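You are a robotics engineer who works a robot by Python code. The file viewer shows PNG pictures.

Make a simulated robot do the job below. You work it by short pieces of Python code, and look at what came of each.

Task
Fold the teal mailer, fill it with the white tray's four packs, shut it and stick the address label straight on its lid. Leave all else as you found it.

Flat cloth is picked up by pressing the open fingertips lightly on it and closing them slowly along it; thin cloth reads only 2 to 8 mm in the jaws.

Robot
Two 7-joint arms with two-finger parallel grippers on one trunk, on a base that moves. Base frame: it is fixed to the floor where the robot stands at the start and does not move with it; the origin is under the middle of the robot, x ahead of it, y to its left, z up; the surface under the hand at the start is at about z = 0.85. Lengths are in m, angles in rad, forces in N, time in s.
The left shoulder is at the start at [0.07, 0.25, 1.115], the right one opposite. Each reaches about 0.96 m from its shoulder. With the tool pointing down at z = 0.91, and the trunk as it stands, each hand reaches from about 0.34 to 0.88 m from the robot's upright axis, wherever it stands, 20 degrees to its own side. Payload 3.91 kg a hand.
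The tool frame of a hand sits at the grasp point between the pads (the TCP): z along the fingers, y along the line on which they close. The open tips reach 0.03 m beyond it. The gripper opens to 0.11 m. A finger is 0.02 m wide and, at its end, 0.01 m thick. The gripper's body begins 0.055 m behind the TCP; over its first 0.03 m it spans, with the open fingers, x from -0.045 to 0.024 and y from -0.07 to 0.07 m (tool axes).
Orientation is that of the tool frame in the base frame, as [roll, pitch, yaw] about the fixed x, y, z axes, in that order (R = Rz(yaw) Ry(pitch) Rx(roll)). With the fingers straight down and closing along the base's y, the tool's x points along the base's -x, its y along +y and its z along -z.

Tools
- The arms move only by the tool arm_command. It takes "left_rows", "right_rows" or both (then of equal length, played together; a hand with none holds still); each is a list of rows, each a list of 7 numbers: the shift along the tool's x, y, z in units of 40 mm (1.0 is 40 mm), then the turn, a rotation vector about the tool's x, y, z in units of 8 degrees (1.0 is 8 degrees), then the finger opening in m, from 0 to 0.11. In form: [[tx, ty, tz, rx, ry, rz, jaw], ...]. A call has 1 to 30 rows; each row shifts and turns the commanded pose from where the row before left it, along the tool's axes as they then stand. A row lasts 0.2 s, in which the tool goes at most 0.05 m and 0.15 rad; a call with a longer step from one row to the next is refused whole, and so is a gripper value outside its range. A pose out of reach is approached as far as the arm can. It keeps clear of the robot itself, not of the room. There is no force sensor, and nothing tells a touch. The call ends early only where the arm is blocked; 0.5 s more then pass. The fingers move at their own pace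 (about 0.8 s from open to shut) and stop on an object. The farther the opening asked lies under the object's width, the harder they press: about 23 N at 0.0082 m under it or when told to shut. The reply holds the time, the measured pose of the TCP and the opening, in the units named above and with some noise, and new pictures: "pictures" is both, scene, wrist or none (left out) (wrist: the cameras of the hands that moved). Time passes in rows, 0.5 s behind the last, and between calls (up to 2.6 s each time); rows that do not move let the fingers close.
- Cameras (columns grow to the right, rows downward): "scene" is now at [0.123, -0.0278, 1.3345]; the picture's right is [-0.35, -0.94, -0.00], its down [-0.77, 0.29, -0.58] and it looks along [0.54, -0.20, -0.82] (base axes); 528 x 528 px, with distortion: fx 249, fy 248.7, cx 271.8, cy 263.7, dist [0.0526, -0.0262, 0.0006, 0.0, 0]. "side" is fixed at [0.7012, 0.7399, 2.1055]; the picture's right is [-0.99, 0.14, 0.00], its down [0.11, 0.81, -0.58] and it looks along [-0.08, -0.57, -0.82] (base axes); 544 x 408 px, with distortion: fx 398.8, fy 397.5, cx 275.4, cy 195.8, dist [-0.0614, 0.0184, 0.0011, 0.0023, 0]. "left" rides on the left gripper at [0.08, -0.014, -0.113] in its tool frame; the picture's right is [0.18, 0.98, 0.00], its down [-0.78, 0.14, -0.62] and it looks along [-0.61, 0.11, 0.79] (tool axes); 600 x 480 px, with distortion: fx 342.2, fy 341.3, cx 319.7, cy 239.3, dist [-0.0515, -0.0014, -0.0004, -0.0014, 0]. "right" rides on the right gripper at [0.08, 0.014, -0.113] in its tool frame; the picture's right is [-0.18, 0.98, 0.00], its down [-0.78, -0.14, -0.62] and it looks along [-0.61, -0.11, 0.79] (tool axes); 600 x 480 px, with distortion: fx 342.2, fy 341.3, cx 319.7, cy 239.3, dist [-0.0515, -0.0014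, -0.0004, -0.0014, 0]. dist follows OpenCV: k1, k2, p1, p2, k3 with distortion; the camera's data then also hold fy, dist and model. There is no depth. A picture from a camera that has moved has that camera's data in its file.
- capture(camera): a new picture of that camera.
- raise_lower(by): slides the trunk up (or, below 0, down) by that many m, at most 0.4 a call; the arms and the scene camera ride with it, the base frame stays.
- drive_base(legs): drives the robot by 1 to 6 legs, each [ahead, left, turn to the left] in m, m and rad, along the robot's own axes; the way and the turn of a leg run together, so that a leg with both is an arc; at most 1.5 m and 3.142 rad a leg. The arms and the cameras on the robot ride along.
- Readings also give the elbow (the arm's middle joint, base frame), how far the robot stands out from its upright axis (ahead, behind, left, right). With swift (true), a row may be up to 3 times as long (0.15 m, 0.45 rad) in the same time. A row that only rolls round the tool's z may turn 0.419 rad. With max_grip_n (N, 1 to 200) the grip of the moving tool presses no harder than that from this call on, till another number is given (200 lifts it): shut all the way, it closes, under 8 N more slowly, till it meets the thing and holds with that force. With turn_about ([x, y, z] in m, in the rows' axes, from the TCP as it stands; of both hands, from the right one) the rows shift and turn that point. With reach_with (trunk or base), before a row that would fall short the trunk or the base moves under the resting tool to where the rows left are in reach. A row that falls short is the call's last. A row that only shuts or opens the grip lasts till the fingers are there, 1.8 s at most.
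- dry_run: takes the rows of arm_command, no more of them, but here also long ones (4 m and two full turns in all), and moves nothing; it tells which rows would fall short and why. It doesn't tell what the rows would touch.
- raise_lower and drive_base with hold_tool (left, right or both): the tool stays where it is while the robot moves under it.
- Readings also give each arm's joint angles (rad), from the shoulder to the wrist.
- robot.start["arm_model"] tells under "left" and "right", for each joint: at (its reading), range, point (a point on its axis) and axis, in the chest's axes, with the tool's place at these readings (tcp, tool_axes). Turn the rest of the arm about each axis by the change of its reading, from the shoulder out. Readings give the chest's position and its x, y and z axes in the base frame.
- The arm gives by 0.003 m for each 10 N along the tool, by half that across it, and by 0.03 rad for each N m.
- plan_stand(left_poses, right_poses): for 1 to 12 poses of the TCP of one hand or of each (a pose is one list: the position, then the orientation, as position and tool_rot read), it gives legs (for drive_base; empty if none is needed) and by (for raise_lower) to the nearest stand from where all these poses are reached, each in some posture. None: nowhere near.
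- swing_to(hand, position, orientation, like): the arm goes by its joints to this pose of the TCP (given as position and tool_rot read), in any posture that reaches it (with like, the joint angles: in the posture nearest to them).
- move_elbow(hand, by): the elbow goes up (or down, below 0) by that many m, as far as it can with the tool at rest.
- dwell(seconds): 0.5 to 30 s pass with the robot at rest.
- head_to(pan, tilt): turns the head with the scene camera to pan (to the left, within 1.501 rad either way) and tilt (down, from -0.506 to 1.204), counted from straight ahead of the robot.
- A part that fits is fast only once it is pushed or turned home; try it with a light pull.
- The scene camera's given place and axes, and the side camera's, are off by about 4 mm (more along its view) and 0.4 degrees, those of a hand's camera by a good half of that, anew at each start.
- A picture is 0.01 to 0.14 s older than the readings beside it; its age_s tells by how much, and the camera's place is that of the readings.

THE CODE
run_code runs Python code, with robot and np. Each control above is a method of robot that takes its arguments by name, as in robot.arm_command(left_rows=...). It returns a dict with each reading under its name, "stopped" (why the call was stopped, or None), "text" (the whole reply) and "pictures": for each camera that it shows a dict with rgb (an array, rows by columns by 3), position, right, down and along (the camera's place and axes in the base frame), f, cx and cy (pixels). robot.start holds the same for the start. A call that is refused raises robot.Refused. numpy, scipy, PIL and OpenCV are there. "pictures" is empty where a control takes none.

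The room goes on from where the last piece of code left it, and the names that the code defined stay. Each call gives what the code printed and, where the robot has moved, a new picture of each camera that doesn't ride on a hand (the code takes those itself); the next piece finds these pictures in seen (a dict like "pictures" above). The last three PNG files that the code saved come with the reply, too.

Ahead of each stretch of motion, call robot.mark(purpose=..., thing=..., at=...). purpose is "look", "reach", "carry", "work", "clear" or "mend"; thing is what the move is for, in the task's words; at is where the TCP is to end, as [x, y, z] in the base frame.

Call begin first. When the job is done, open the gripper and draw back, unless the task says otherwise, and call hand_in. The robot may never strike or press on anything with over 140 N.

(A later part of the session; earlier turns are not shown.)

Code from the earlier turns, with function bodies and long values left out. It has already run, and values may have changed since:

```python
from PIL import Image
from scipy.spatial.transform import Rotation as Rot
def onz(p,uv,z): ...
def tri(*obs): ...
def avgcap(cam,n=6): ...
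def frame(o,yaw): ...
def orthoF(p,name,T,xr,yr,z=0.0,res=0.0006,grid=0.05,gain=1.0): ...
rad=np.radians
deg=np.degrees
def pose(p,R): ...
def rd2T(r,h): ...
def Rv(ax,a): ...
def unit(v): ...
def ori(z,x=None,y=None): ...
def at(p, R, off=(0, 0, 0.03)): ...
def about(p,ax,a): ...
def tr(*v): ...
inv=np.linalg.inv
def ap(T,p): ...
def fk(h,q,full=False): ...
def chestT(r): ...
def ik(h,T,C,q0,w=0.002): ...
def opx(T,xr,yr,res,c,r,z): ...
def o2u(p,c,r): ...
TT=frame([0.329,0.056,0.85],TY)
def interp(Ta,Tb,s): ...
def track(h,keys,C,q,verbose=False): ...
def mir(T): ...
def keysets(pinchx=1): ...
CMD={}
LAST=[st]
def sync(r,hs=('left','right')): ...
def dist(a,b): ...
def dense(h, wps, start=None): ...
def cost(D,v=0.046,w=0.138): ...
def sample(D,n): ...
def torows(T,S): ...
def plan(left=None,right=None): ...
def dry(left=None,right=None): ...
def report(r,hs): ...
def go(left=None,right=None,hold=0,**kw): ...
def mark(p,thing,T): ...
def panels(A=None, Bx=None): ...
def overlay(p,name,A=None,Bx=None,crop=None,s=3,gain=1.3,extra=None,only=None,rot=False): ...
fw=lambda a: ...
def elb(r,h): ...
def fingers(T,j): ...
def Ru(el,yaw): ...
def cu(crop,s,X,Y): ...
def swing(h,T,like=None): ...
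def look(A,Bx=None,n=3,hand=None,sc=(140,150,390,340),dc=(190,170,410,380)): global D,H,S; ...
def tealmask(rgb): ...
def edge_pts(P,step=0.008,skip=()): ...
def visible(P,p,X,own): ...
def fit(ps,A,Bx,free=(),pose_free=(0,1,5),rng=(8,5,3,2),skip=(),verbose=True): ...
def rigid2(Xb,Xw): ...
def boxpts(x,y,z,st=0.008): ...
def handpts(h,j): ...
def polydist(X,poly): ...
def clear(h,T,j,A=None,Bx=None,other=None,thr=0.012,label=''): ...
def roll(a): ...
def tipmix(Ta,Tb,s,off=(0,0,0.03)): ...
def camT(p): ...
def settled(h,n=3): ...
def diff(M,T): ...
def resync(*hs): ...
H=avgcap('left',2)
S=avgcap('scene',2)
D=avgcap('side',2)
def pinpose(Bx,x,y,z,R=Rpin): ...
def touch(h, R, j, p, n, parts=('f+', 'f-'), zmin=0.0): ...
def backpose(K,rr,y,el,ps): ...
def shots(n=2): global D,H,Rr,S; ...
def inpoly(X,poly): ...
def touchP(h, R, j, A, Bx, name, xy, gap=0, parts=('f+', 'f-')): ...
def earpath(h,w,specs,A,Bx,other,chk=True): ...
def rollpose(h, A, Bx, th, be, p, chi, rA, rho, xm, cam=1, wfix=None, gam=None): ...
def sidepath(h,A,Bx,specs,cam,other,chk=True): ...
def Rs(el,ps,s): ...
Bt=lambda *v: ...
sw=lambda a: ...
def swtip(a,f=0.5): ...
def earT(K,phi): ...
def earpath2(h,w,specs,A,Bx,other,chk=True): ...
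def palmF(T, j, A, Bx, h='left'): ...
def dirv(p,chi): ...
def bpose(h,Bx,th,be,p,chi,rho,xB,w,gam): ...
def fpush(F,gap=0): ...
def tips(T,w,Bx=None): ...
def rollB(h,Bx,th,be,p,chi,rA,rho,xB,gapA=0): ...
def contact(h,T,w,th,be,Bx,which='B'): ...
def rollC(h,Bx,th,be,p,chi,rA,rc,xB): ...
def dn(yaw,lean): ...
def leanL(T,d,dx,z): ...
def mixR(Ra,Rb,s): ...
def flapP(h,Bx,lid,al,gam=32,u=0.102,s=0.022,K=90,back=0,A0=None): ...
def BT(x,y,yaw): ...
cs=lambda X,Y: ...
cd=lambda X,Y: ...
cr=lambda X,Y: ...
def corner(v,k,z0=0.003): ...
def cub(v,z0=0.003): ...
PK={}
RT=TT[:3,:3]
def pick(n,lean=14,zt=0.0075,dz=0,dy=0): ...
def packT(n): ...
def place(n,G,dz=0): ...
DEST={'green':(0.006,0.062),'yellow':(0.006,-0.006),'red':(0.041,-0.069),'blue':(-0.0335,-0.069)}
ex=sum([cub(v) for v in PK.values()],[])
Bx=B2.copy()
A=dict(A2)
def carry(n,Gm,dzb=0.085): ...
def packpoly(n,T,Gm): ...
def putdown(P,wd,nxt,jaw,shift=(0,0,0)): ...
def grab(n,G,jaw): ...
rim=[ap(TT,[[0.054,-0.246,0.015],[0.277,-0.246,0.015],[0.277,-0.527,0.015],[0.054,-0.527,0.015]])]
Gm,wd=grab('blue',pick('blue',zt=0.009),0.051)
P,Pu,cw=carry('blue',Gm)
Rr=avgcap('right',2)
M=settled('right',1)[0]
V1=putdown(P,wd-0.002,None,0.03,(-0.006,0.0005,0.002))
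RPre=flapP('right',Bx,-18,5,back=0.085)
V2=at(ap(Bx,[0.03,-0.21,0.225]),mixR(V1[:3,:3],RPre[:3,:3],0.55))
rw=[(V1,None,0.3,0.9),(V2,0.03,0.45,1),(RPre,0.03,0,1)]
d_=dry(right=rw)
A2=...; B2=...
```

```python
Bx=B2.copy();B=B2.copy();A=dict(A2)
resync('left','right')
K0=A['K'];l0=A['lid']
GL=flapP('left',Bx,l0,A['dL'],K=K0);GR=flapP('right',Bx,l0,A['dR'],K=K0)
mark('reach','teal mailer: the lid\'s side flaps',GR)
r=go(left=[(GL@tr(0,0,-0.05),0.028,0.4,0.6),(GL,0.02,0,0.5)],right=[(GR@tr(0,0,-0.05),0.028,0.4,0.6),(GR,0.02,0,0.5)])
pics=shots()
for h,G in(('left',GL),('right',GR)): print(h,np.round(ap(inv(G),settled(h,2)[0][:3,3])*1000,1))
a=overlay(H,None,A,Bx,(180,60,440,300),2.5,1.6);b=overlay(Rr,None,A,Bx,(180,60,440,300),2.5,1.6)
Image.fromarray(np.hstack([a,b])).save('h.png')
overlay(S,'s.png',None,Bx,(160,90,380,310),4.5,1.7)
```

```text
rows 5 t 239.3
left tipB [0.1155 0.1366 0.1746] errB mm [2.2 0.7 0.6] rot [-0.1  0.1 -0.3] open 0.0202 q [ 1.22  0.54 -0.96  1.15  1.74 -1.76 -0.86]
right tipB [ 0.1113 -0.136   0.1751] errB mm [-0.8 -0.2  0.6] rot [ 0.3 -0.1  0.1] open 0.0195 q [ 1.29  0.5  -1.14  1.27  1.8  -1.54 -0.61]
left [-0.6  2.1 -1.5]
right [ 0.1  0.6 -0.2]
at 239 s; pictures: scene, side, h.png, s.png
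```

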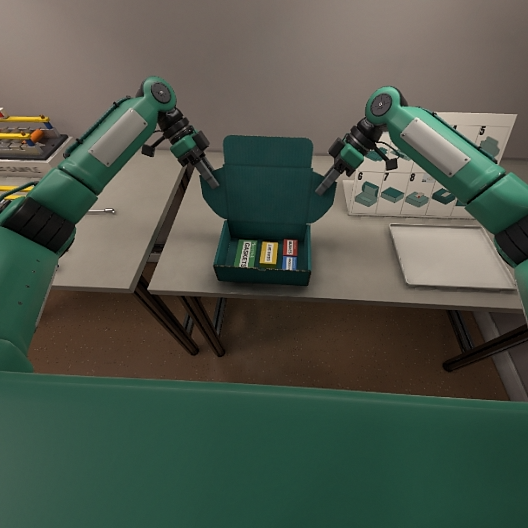

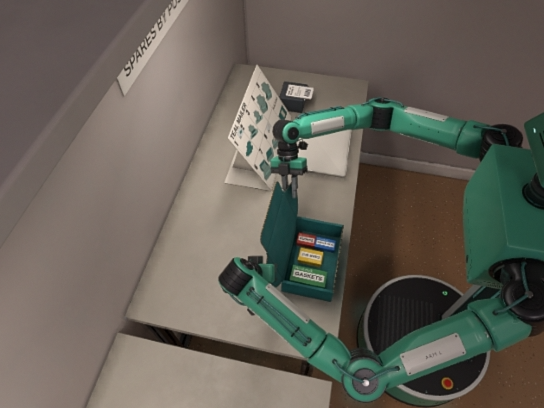

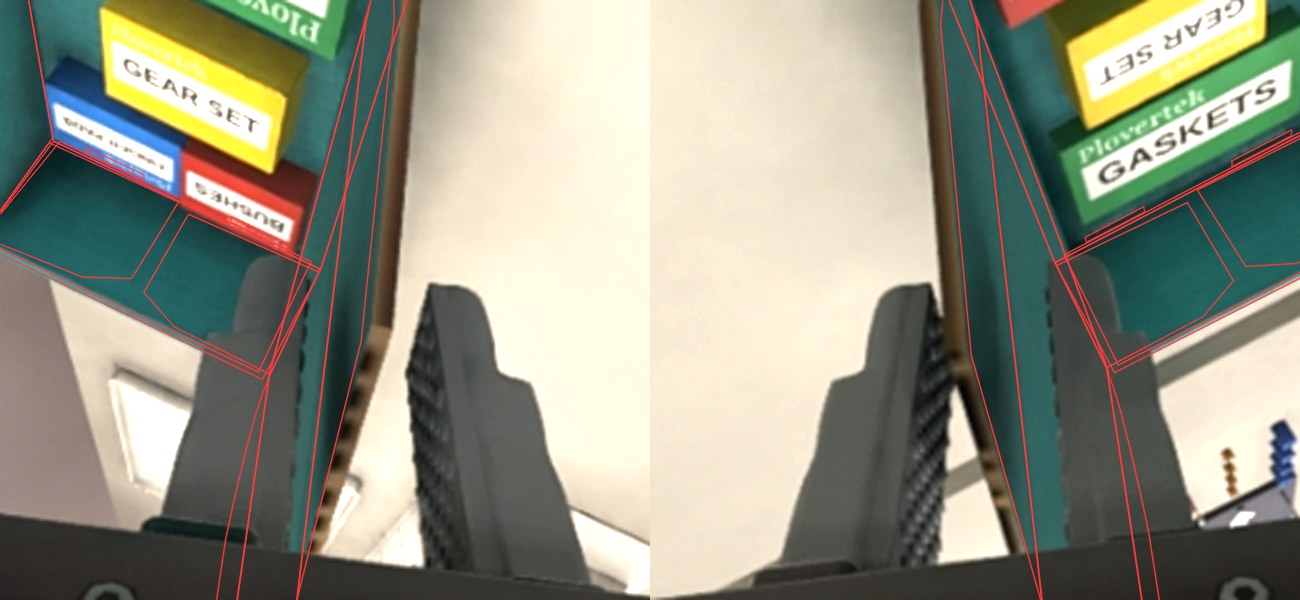

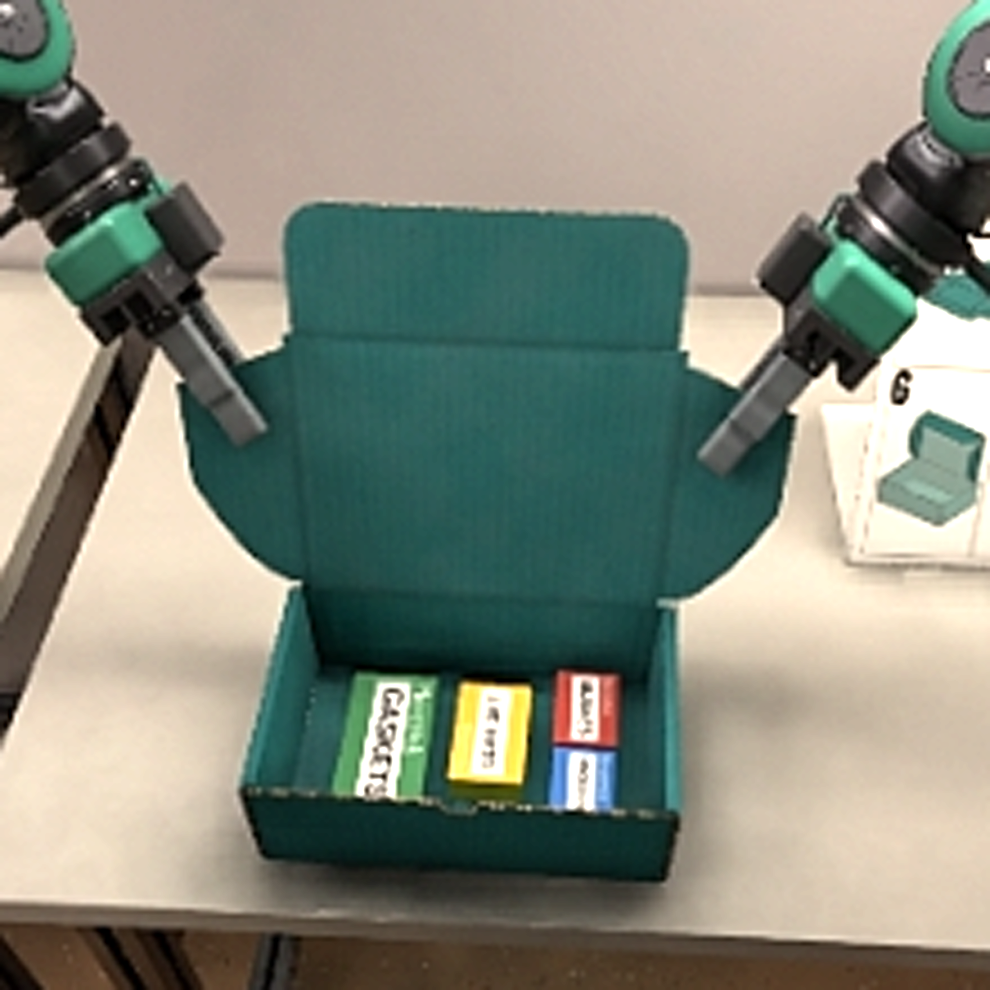

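```python
r=go(left=[(GL@tr(0,-0.0015,0),0.0,0,1)],right=[(GR,0.0,0,1)],hold=1)
CMD['left']=CMD['left']@tr(0,0.0015,0)
def both(seq,K=None):
    out={}
    for h in('left','right'):
        out[h]=[(flapP(h,Bx,l,a_,K=k),0.0,0.45 if i<len(seq)-1 else 0,sp) for i,(k,l,a_,sp) in enumerate(seq)]
    return out
seq=[(K0+(89.5-K0)*s,l0+(6-l0)*s,5+(100-5)*s,0.55) for s in np.linspace(0.125,1,8)]
w=both(seq)
_=dry(**w)
mark('work','teal mailer: fold the lid\'s side flaps in',w['right'][-1][0])
r=go(**w)
pics=shots()
A2,B2=fit(pics[:2],dict(A,K=89.5,lid=6,dL=98,dR=98),Bx,free=['F','K','lid','dL','dR'])
a=overlay(H,None,A2,B2,(100,0,500,300),1.7,2.0);b=overlay(Rr,None,A2,B2,(100,0,500,300),1.7,2.0)
Image.fromarray(np.hstack([a,b])).save('h.png')
overlay(S,'s.png',None,B2,(160,90,380,310),4.5,1.7)
overlay(D,'d.png',A2,B2,(240,170,370,320),7,1.5)
```

```text
rows 2 t 240.6
left tipB [0.1147 0.1363 0.175 ] errB mm [2.9 0.4 0.5] rot [ 0.   0.2 -0.4] open 0.0021 q [ 1.22  0.54 -0.95  1.15  1.74 -1.76 -0.86]
right tipB [ 0.1117 -0.137   0.1743] errB mm [-0.4 -1.3 -0.2] rot [ 0.2  0.1 -0.1] open 0.0023 q [ 1.29  0.5  -1.14  1.27  1.8  -1.54 -0.61]
dry n=17: every row is in reach
rows 17 t 244.4
left tipB [0.0507 0.1099 0.1781] errB mm [ 0.4 -0.2  2.2] rot [-0.1  0.1  0.1] open 0.0021 q [ 1.1   0.64 -1.09  2.06  0.65 -1.74  1.28]
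right tipB [ 0.0516 -0.1106  0.1773] errB mm [ 1.3 -0.6  1.3] rot [ 0.1 -0.1  0.3] open 0.0023 q [ 1.31  0.44 -1.37  1.97  0.72 -1.76  1.56]
fit: n [112, 100] med res 0.36 pose in table [0.1195 0.1452 0.    ] rpy [ 0.   0.  -1.7] {'F': np.float64(87.0), 'K': np.float64(95.0), 'lid': np.float64(-0.6), 'dL': np.float64(105.3), 'dR': np.float64(98.9)}
at 244 s; pictures: scene, side, h.png, s.png, d.png
```

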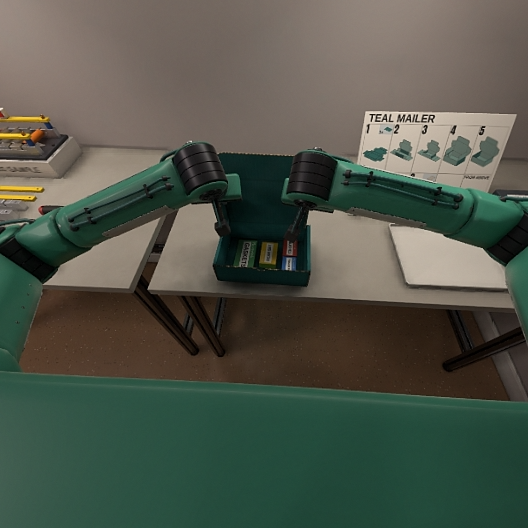

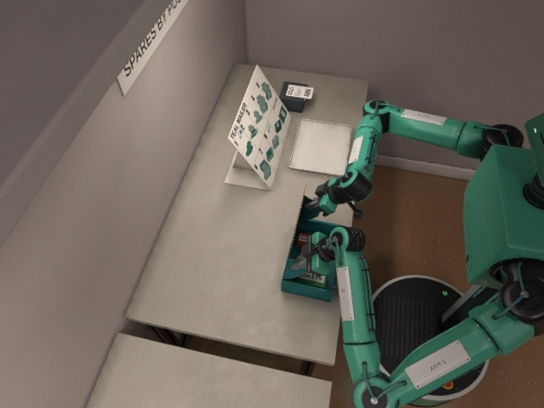

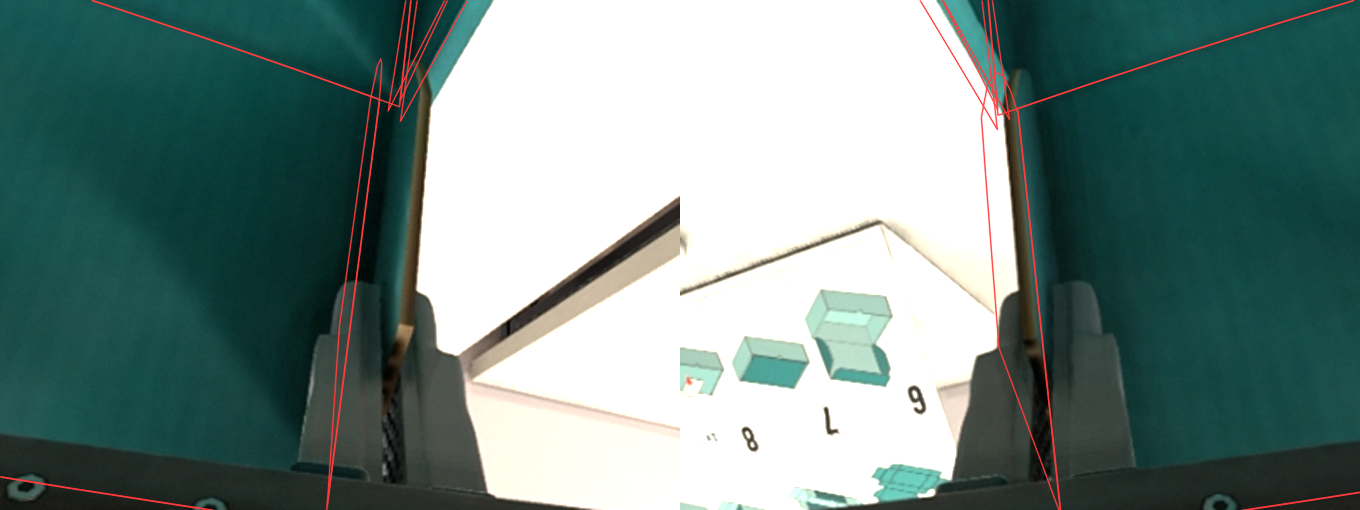

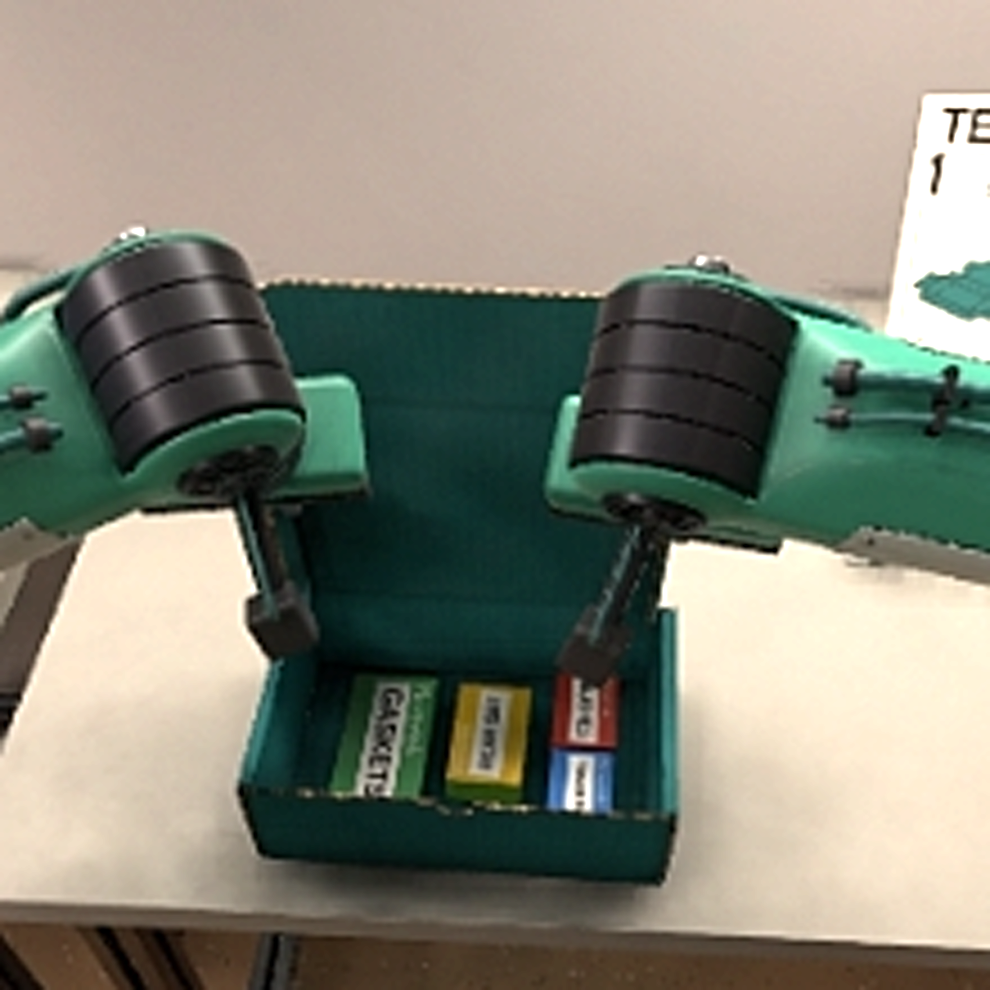

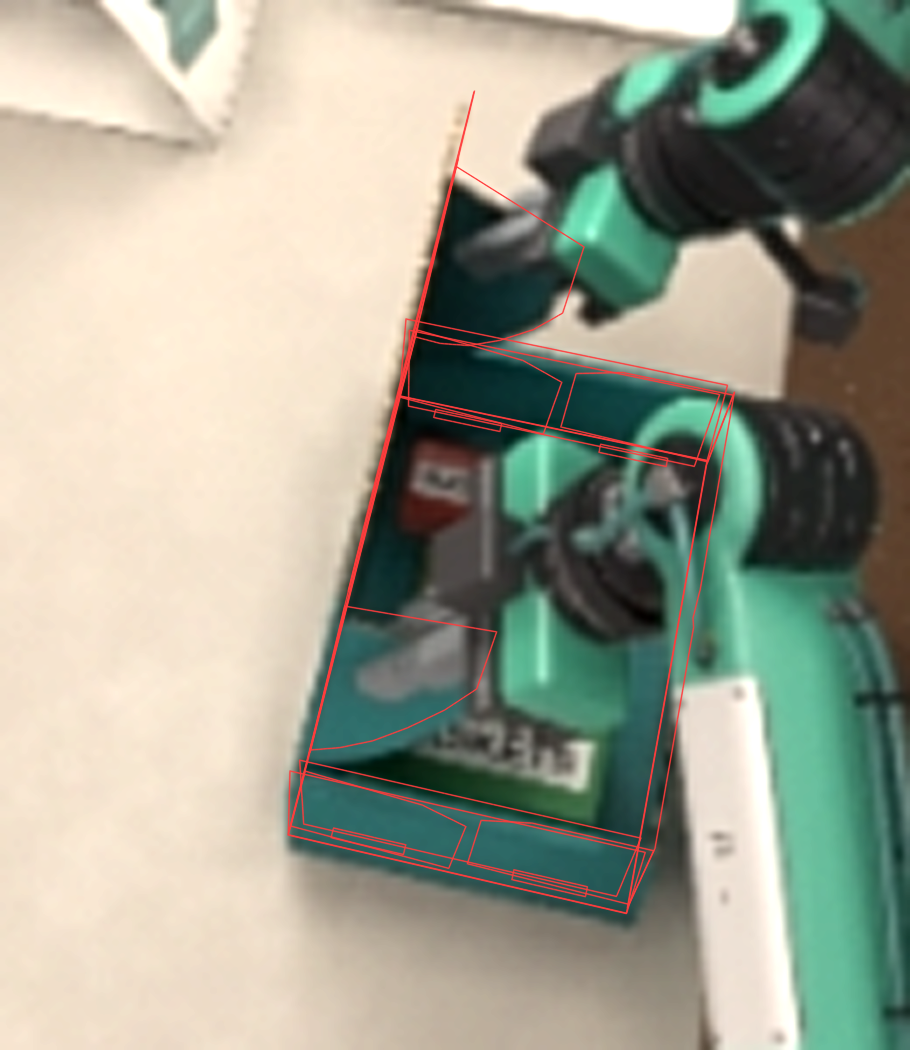

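```python
seq=[(90,l,100,0.5) for l in(14,22,30,38)]+[(90,46,97,0.5),(90,51,93,0.4),(90,55,89.5,0.35)]
w=both(seq)
_=dry(**w)
mark('work','teal mailer: bring the lid forward, side flaps inside',w['right'][-1][0])
r=go(**w)
pics=shots()
A=dict(A,K=90,F=89.5,lid=55,dL=89,dR=89)
a=overlay(H,None,A,Bx,(100,0,500,300),1.7,2.0);b=overlay(Rr,None,A,Bx,(100,0,500,300),1.7,2.0)
Image.fromarray(np.hstack([a,b])).save('h.png')
overlay(S,'s.png',A,Bx,(160,90,380,310),4.5,1.7,only=['lid','tuck','F','oL','oR'])
overlay(D,'d.png',A,Bx,(260,170,390,320),7,1.5,only=['lid','tuck','F','oL','dL'])
```

```text
dry n=11: every row is in reach
rows 11 t 247.1
left tipB [-0.0144  0.1155  0.12  ] errB mm [0.8 1.4 2.8] rot [-0.3 -0.3 -0.1] open 0.0021 q [ 0.76  0.83 -1.52  2.24 -0.74 -1.4   1.65]
right tipB [-0.0158 -0.115   0.1171] errB mm [-0.6 -0.6  0. ] rot [-0.1 -0.2 -0.4] open 0.0023 q [ 1.19  0.44 -1.99  2.13 -0.49 -1.85  1.86]
at 247 s; pictures: scene, side, h.png, s.png, d.png
```

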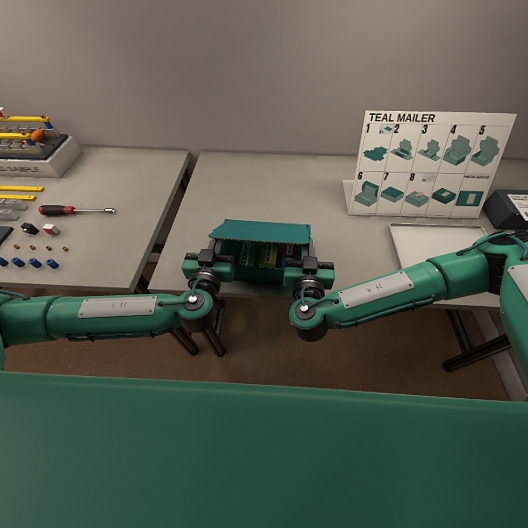

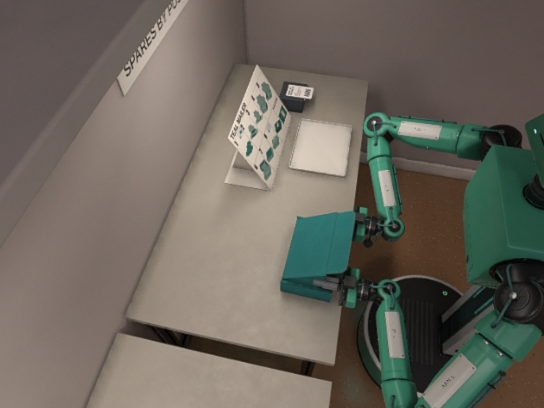

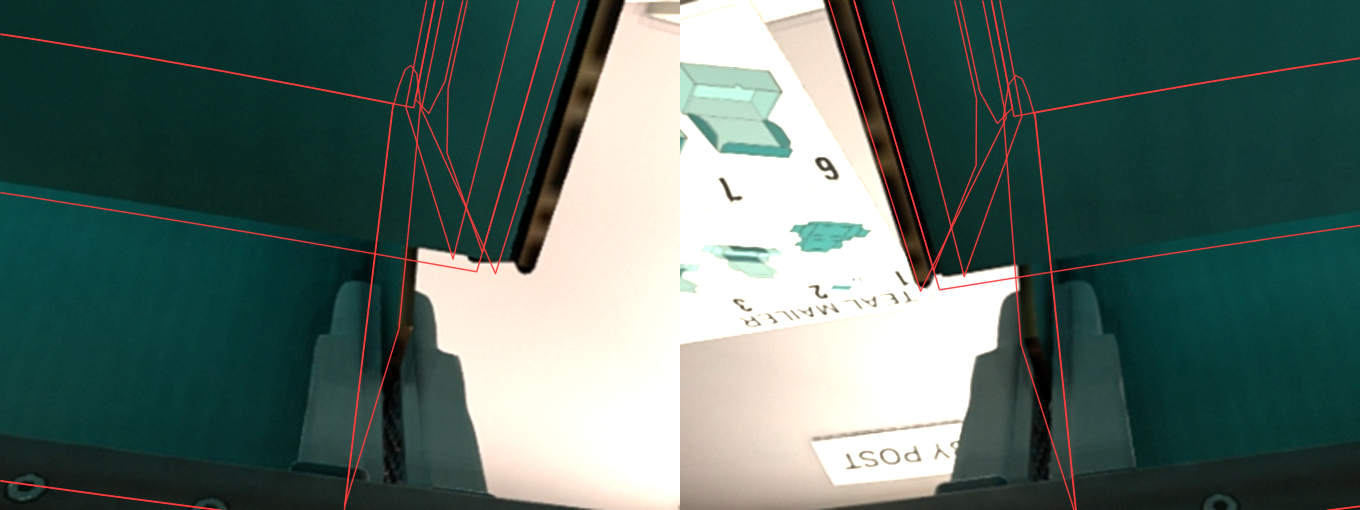

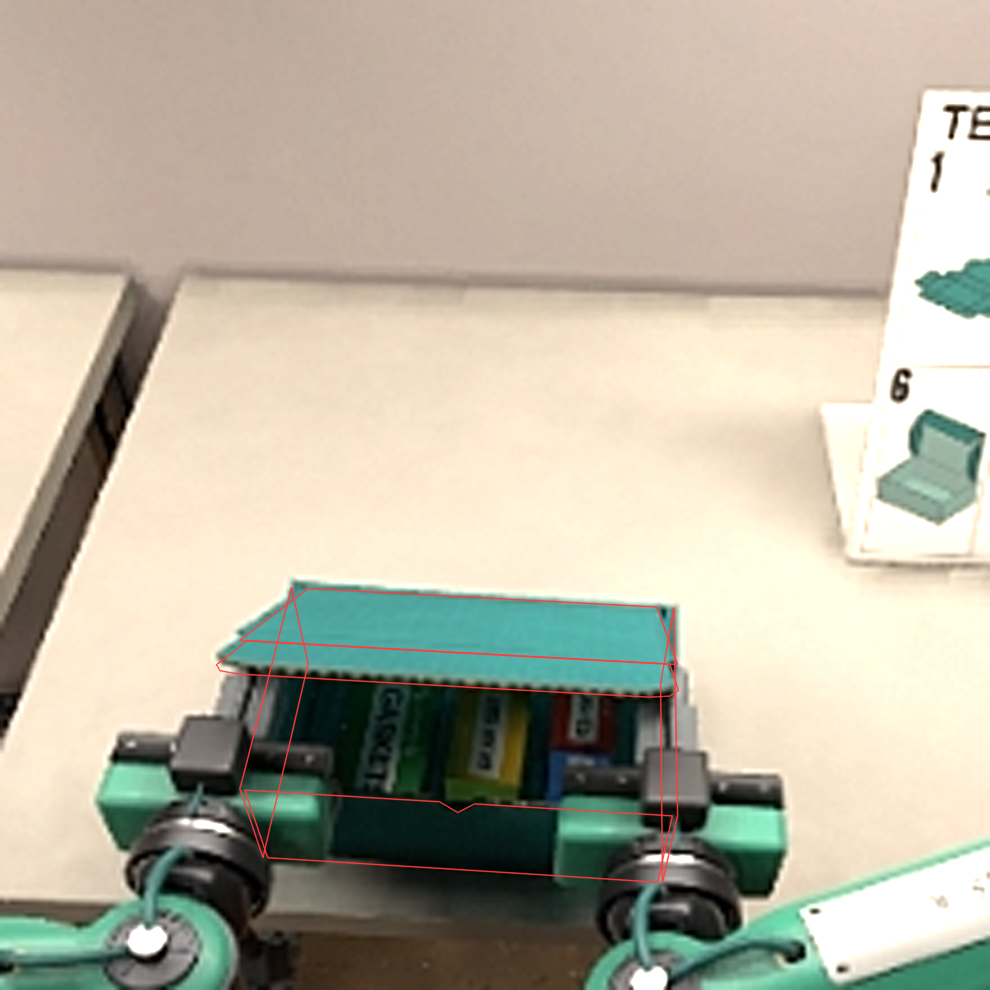

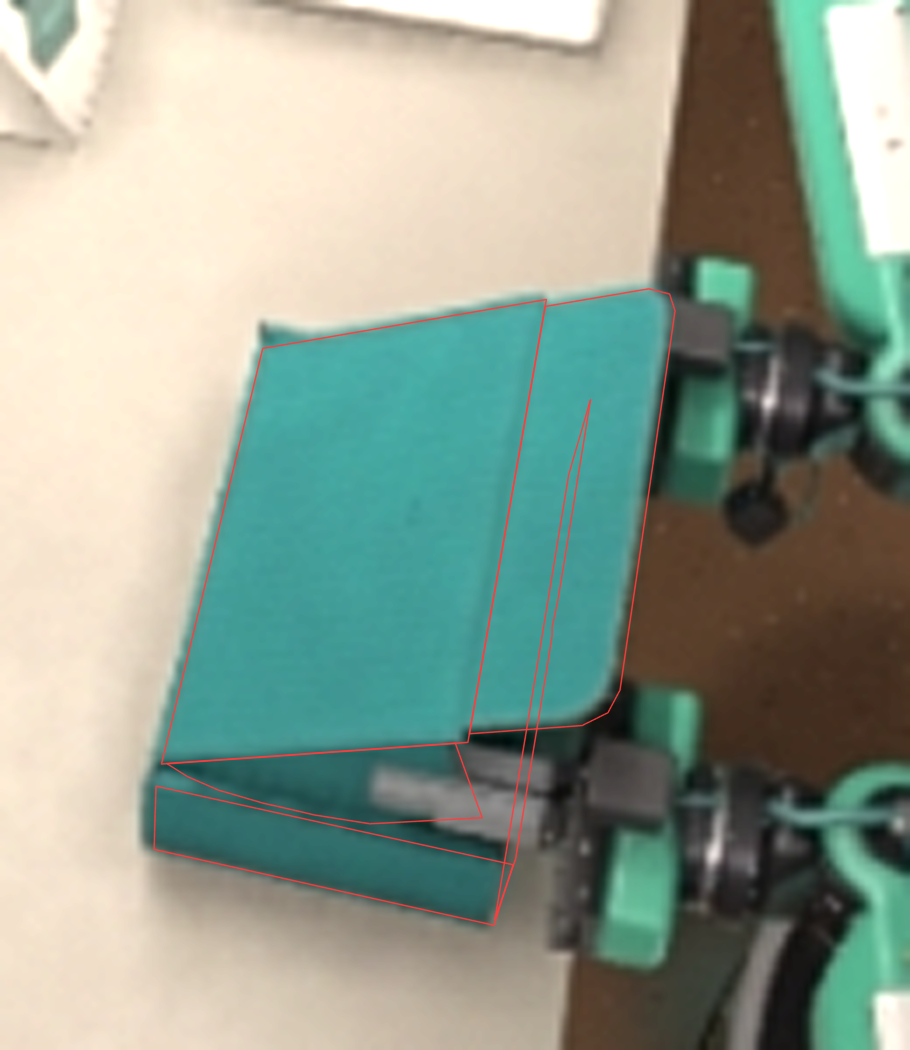

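```python
def tuckP(Bx,ph,ta,ps,rho,w,y=0.0,K=90):
    a=dict(A,K=K,lid=180-K-ph,tuck=ta);P,TS=panels(a,Bx);W=TS['tuck']
    R=Bx[:3,:3]@ori([np.sin(rad(ps)),0,-np.cos(rad(ps))],x=[0,-1,0])
    p=ap(W,[.315+rho,y,0]);n=W[:3,2];T=at(p,R,(0,w/2+.005,.03))
    X0=handpts('right',w)['f+']
    for i in range(4):
        L=ap(inv(W)@T,X0);L=L[(L[:,0]>.315)&(L[:,0]<.383)];m=L[:,2]>L[:,2].max()-0.0003
        T=tr(*(W[:3,:3]@np.array([.315+rho-L[m,0].mean(),0,-L[:,2].max()])))@T
    LA=ap(inv(TS['lid'])@T,handpts('right',w)['f-']);LA=LA[LA[:,0]<.316];k=LA[:,2].argmax() if len(LA) else None
    return T,(np.round([LA[k,0]-.156,-LA[k,2]],4) if k is not None else None),a
YP=0.03
TK=[(35,0,2,.059,.074),(35,20,6,.058,.074),(35,38,10,.058,.074),(34,55,15,.050,.074),(33,70,19,.050,.074),(32,85,23,.050,.072),(31,98,25,.050,.070),(30,109,25,.050,.066),(26,109,21,.050,.066),(21,107,17,.050,.066)]
for sp in TK:
    T,g,a=tuckP(Bx,*sp,y=YP)
    print(sp,tips(T,sp[-1],Bx).tolist(),'A(u,gap)',g,'tuck tip',np.round(ap(inv(Bx),panels(a,Bx)[0]['tuck'][3])[[0,2]],4))
    clear('right',T,sp[-1],a,Bx,thr=0.012,label='      ')
def pinL(Bx,dz=0,out=0,x=0.005,tilt=22):
    d=np.array([0,-np.sin(rad(tilt)),-np.cos(rad(tilt))]);R=ori(d,x=[0,1,0])
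    yc=0.130;z=0.078-(yc-0.1265)*np.tan(rad(tilt))
    return Bx@at(np.array([x,yc+out,z+dz]),R)
PL=pinL(Bx)
for sp in (TK[0],TK[4],TK[7]):
    T,g,a=tuckP(Bx,*sp,y=YP);clear('left',PL,0.07,a,Bx,other=(T,sp[-1]),thr=0.012,label='pin')
```

```text
(35, 0, 2, 0.059, 0.074) [[-0.0917, 0.03, 0.2029], [-0.0078, 0.03, 0.2059]] A(u,gap) [0.1509 0.0506] tuck tip [-0.1049  0.2067]
       f+/tuck 0
(35, 20, 6, 0.058, 0.074) [[-0.0999, 0.03, 0.1847], [-0.0164, 0.03, 0.1935]] A(u,gap) [0.1506 0.0352] tuck tip [-0.1149  0.1853]
       f+/tuck 0
(35, 38, 10, 0.058, 0.074) [[-0.1023, 0.03, 0.167], [-0.0196, 0.03, 0.1816]] A(u,gap) [0.1462 0.0234] tuck tip [-0.1172  0.1641]
       f+/tuck 0
(34, 55, 15, 0.05, 0.074) [[-0.1029, 0.03, 0.1476], [-0.0217, 0.03, 0.1693]] A(u,gap) [0.1404 0.0143] tuck tip [-0.1143  0.141 ]
       f+/tuck 0
(33, 70, 19, 0.05, 0.074) [[-0.0979, 0.03, 0.1326], [-0.0185, 0.03, 0.1599]] A(u,gap) [0.132  0.0103] tuck tip [-0.1067  0.1222]
       f+/tuck -0, f-/lid 10
(32, 85, 23, 0.05, 0.072) [[-0.0897, 0.03, 0.1198], [-0.0142, 0.03, 0.1518]] A(u,gap) [0.1236 0.0078] tuck tip [-0.0948  0.1064]
       f+/tuck 0, f-/lid 8
(31, 98, 25, 0.05, 0.07) [[-0.0807, 0.03, 0.1108], [-0.0082, 0.03, 0.1446]] A(u,gap) [0.1144 0.0068] tuck tip [-0.0819  0.0958]
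       f+/tuck -0, f-/lid 7
(30, 109, 25, 0.05, 0.066) [[-0.0722, 0.03, 0.1051], [-0.0034, 0.03, 0.1372]] A(u,gap) [0.1063 0.0048] tuck tip [-0.0697  0.0892]
       f+/tuck -0, f-/lid 5
(26, 109, 21, 0.05, 0.066) [[-0.0742, 0.03, 0.095], [-0.0032, 0.03, 0.1222]] A(u,gap) [ 0.0991 -0.001 ] tuck tip [-0.0702  0.0787]
       f+/tuck 0, f-/lid -1
(21, 107, 17, 0.05, 0.066) [[-0.0772, 0.03, 0.0822], [-0.0045, 0.03, 0.1045]] A(u,gap) [ 0.0938 -0.0091] tuck tip [-0.0722  0.0656]
       f+/F 3, f+/tuck 0, f-/lid -1
pin f+/lid 11, f+/eKL 6, f+/oL 0, f+/iL 3, f+/dL 5, f-/eFL 6, f-/oL 0, f-/iL 3, f-/dL 4
pin f+/lid 11, f+/eKL 6, f+/oL 0, f+/iL 3, f+/dL 5, f-/eFL 6, f-/oL 0, f-/iL 3, f-/dL 4
pin f+/lid 10, f+/eKL 6, f+/oL 0, f+/iL 3, f+/dL 5, f-/eFL 6, f-/oL 0, f-/iL 3, f-/dL 4
at 247 s; pictures: none, as the robot has not moved
```

```python
Tt,_,_=tuckP(Bx,35,1,2,.059,.074,y=YP)
R0_=CMD['right'];Ra_=R0_[:3,:3];Rb_=Tt[:3,:3]
print(deg(Rot.from_matrix(Ra_.T@Rb_).magnitude()))
W1=R0_@tr(0,0,-0.06)
W2=at(ap(Bx,[-0.085,-0.19,0.155]),mixR(Ra_,Rb_,0.2))
W3=at(ap(Bx,[-0.06,-0.16,0.255]),mixR(Ra_,Rb_,0.6))
W4=tr(0,0,0.035)@Tt
rw=[(W1,0.016,0.3,0.7),(W2,0.03,0.45,1),(W3,0.06,0.45,1),(W4,0.074,0.4,1),(tr(0,0,0.002)@Tt,0.074,0,0.5)]
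for i,(T,j) in enumerate(plan(right=rw)['right']): clear('right',T,j,A,Bx,other=(CMD['left'],0.003),thr=0.018,label=str(i)+str(np.round(ap(inv(Bx),ap(T,[0,0,.03])),3)))
r=LAST[0];C=chestT(r)
_=track('right',[('W1',W1),('W2',W2),('W3',W3),('W4',W4),('Tt',Tt)]+[(str(sp[:2]),tuckP(Bx,*sp,y=YP)[0]) for sp in TK[2::2]],C,np.array(r['right_joint angles']),True)
_=dry(right=rw)
```

```text
116.74932560803225
0[-0.031 -0.114  0.118] f+/dR 1, f-/dR 0
1[-0.062 -0.115  0.12 ] f+/dR 5, f-/dR 5
2[-0.078 -0.137  0.131] 
3[-0.081 -0.161  0.142] 
4[-0.081 -0.174  0.155] 
5[-0.079 -0.179  0.17 ] 
6[-0.076 -0.178  0.185] 
7[-0.072 -0.174  0.201] 
8[-0.068 -0.169  0.217] 
9[-0.065 -0.159  0.23 ] 
10[-0.062 -0.145  0.239] 
11[-0.06  -0.125  0.245] 
12[-0.057 -0.102  0.247] 
13[-0.056 -0.073  0.246] 
14[-0.054 -0.042  0.243] 
15[-0.053 -0.011  0.24 ] 
16[-0.051  0.019  0.234] 
17[-0.05   0.03   0.217] f+/tuck 10
18[-0.05   0.03   0.206] f+/tuck 1
W1         err 0.0000 q [ 1.09  0.44 -1.99  2.24 -0.61 -1.96  1.77] elbowB [-0.11 -0.47  0.21]
W2         err 0.0182 q [ 1.19  0.85 -1.91  2.48 -0.39 -1.52  1.49] elbowB [-0.18 -0.6   0.27]
W3         err 0.0306 q [ 1.63  0.88 -1.49  2.38  1.1  -1.29  0.54] elbowB [-0.16 -0.61  0.4 ]
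W4         err 0.0000 q [ 1.71  0.15 -1.53  1.65  1.67 -1.61 -0.05] elbowB [-0.04 -0.36  0.44]
Tt         err 0.0000 q [ 1.67  0.16 -1.59  1.66  1.64 -1.56 -0.04] elbowB [-0.04 -0.36  0.43]
(35, 38)   err 0.0000 q [ 1.67  0.16 -1.66  1.78  1.48 -1.49  0.08] elbowB [-0.04 -0.36  0.42]
(33, 70)   err 0.0000 q [ 1.67  0.14 -1.74  1.86  1.29 -1.45  0.21] elbowB [-0.04 -0.35  0.42]
(31, 98)   err 0.0000 q [ 1.65  0.13 -1.8   1.87  1.15 -1.43  0.26] elbowB [-0.04 -0.35  0.41]
(26, 109)  err 0.0000 q [ 1.62  0.13 -1.8   1.81  1.19 -1.4   0.2 ] elbowB [-0.04 -0.35  0.4 ]
dry n=19: right hand would fall short: row 5, 6, 7, 8, 9, 10, 11, 12 (row 5: joint 4 at its end (1 is at the shoulder); short by 0.003 m and 0.017 rad; another posture of the arm reaches the last pose; with reach_with the robot looks for a place from which the rows are in reach)
at 247 s; pictures: scene, side
```

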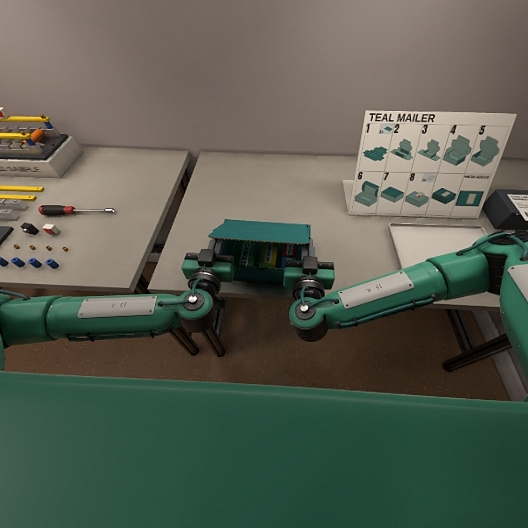

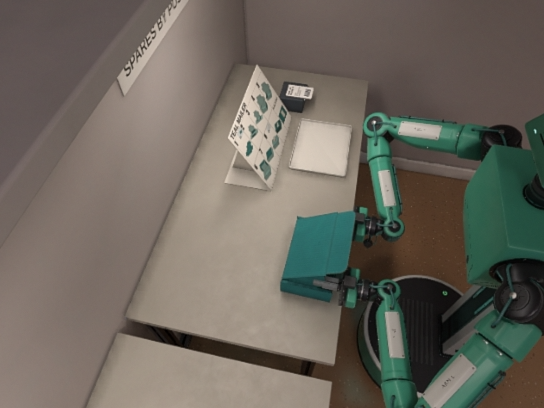

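```python
W1=R0_@tr(0,0,-0.064)
W1b=at(ap(Bx,[-0.078,-0.160,0.125]),mixR(Ra_,Rb_,0.05))
W2=at(ap(Bx,[-0.025,-0.19,0.16]),mixR(Ra_,Rb_,0.25))
W3=at(ap(Bx,[0.01,-0.14,0.225]),mixR(Ra_,Rb_,0.65))
W3b=at(ap(Bx,[-0.025,-0.04,0.24]),mixR(Ra_,Rb_,0.92))
W4=tr(0,0,0.025)@Tt
rw=[(W1,0.016,0.2,0.7),(W1b,0.02,0.45,0.8),(W2,0.03,0.45,1),(W3,0.06,0.45,1),(W3b,0.07,0.45,1),(W4,0.074,0.4,1),(tr(0,0,0.002)@Tt,0.074,0,0.5)]
for i,(T,j) in enumerate(plan(right=rw)['right']): clear('right',T,j,A,Bx,other=(CMD['left'],0.003),thr=0.018,label=str(i)+str(np.round(ap(inv(Bx),ap(T,[0,0,.03])),3)))
_=track('right',[('W1',W1),('W1b',W1b),('W2',W2),('W3',W3),('W3b',W3b),('W4',W4),('Tt',Tt)],C,np.array(r['right_joint angles']),True)
_=dry(right=rw)
```

```text
0[-0.031 -0.114  0.118] f+/dR 1, f-/dR -0
1[-0.061 -0.114  0.119] f+/dR 5, f-/dR 4
2[-0.079 -0.134  0.122] 
3[-0.07  -0.161  0.13 ] 
4[-0.053 -0.174  0.141] 
5[-0.038 -0.18   0.152] 
6[-0.026 -0.18   0.163] 
7[-0.018 -0.176  0.174] 
8[-0.011 -0.169  0.184] 
9[-0.005 -0.161  0.195] 
10[-0.    -0.152  0.205] 
11[ 0.002 -0.141  0.214] 
12[ 0.002 -0.127  0.222] 
13[-0.001 -0.109  0.228] 
14[-0.009 -0.086  0.232] 
15[-0.018 -0.061  0.236] 
16[-0.029 -0.03   0.237] 
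17[-0.043  0.009  0.232] 
18[-0.05   0.03   0.217] f+/tuck 10
19[-0.05   0.03   0.206] f+/tuck 1
W1         err 0.0000 q [ 1.04  0.46 -1.95  2.25 -0.65 -1.94  1.72] elbowB [-0.12 -0.48  0.19]
W1b        err 0.0000 q [ 1.04  0.65 -1.93  2.36 -0.64 -1.79  1.67] elbowB [-0.15 -0.54  0.21]
W2         err 0.0000 q [ 1.29  0.91 -1.8   2.42 -0.11 -1.29  1.37] elbowB [-0.19 -0.62  0.31]
W3         err 0.0000 q [ 1.73  0.76 -1.69  2.13  1.19 -1.13  0.37] elbowB [-0.14 -0.58  0.43]
W3b        err 0.0000 q [ 1.78  0.37 -1.63  1.81  1.65 -1.44 -0.01] elbowB [-0.06 -0.44  0.46]
W4         err 0.0000 q [ 1.77  0.15 -1.63  1.65  1.73 -1.52 -0.06] elbowB [-0.05 -0.36  0.46]
Tt         err 0.0000 q [ 1.74  0.15 -1.66  1.66  1.7  -1.49 -0.05] elbowB [-0.04 -0.36  0.45]
dry n=20: every row is in reach
at 247 s; pictures: scene, side
```

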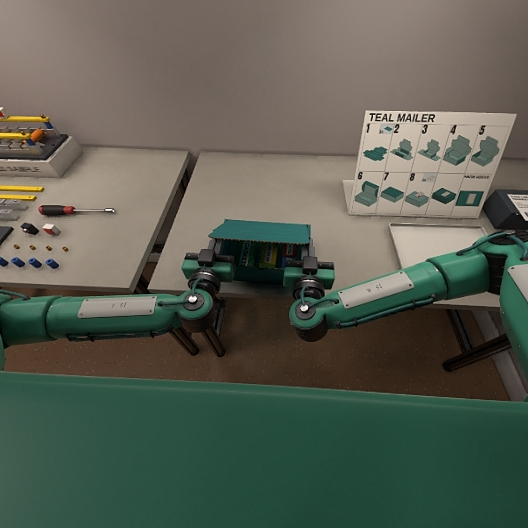

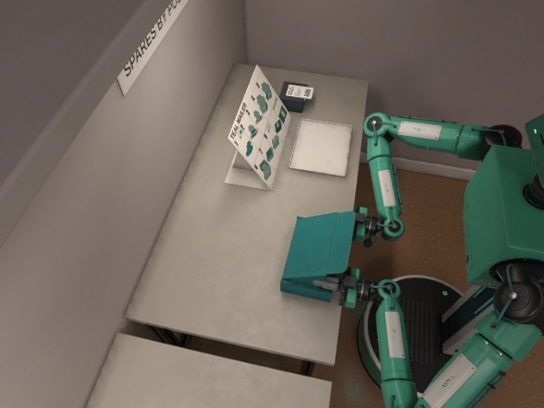

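```python
mark('reach','teal mailer: the lid\'s front tuck flap',Tt)
r=go(right=[(R0_,0.016,0,1)])
r=go(right=rw[:-2]+[(tr(0,0,0.012)@Tt,0.074,0,0.8)])
pics=shots()
A2,B2=fit(pics[:2],A,Bx,free=['lid','tuck'])
overlay(Rr,'r.png',A2,B2,None,1.5,1.5,only=['lid','tuck','F','oR','dR'])
overlay(S,'s.png',A2,B2,(160,90,380,310),4.5,1.7,only=['lid','tuck','F','oL','oR'])
overlay(D,'d.png',A2,B2,(260,170,390,320),7,1.5,only=['lid','tuck','F','oL','dL'])
```

```text
rows 1 t 248.2
right tipB [-0.0163 -0.1136  0.1168] errB mm [-1.2  0.5 -0.3] rot [-0.1 -0.1  0.2] open 0.0159 q [ 1.19  0.45 -1.99  2.14 -0.5  -1.84  1.86]
rows 19 t 252.5
right tipB [-0.0517  0.0314  0.2145] errB mm [-1.3  1.4 -1.1] rot [ 0.1  0.1 -0.1] open 0.0741 q [ 1.85  0.13 -1.75  1.67  1.8  -1.4  -0.06]
fit: n [79, 42] med res 0.43 pose in table [0.1179 0.1478 0.    ] rpy [ 0.    0.   -2.25] {'lid': np.float64(53.9), 'tuck': np.float64(3.9)}
at 252 s; pictures: scene, side, r.png, s.png, d.png
```

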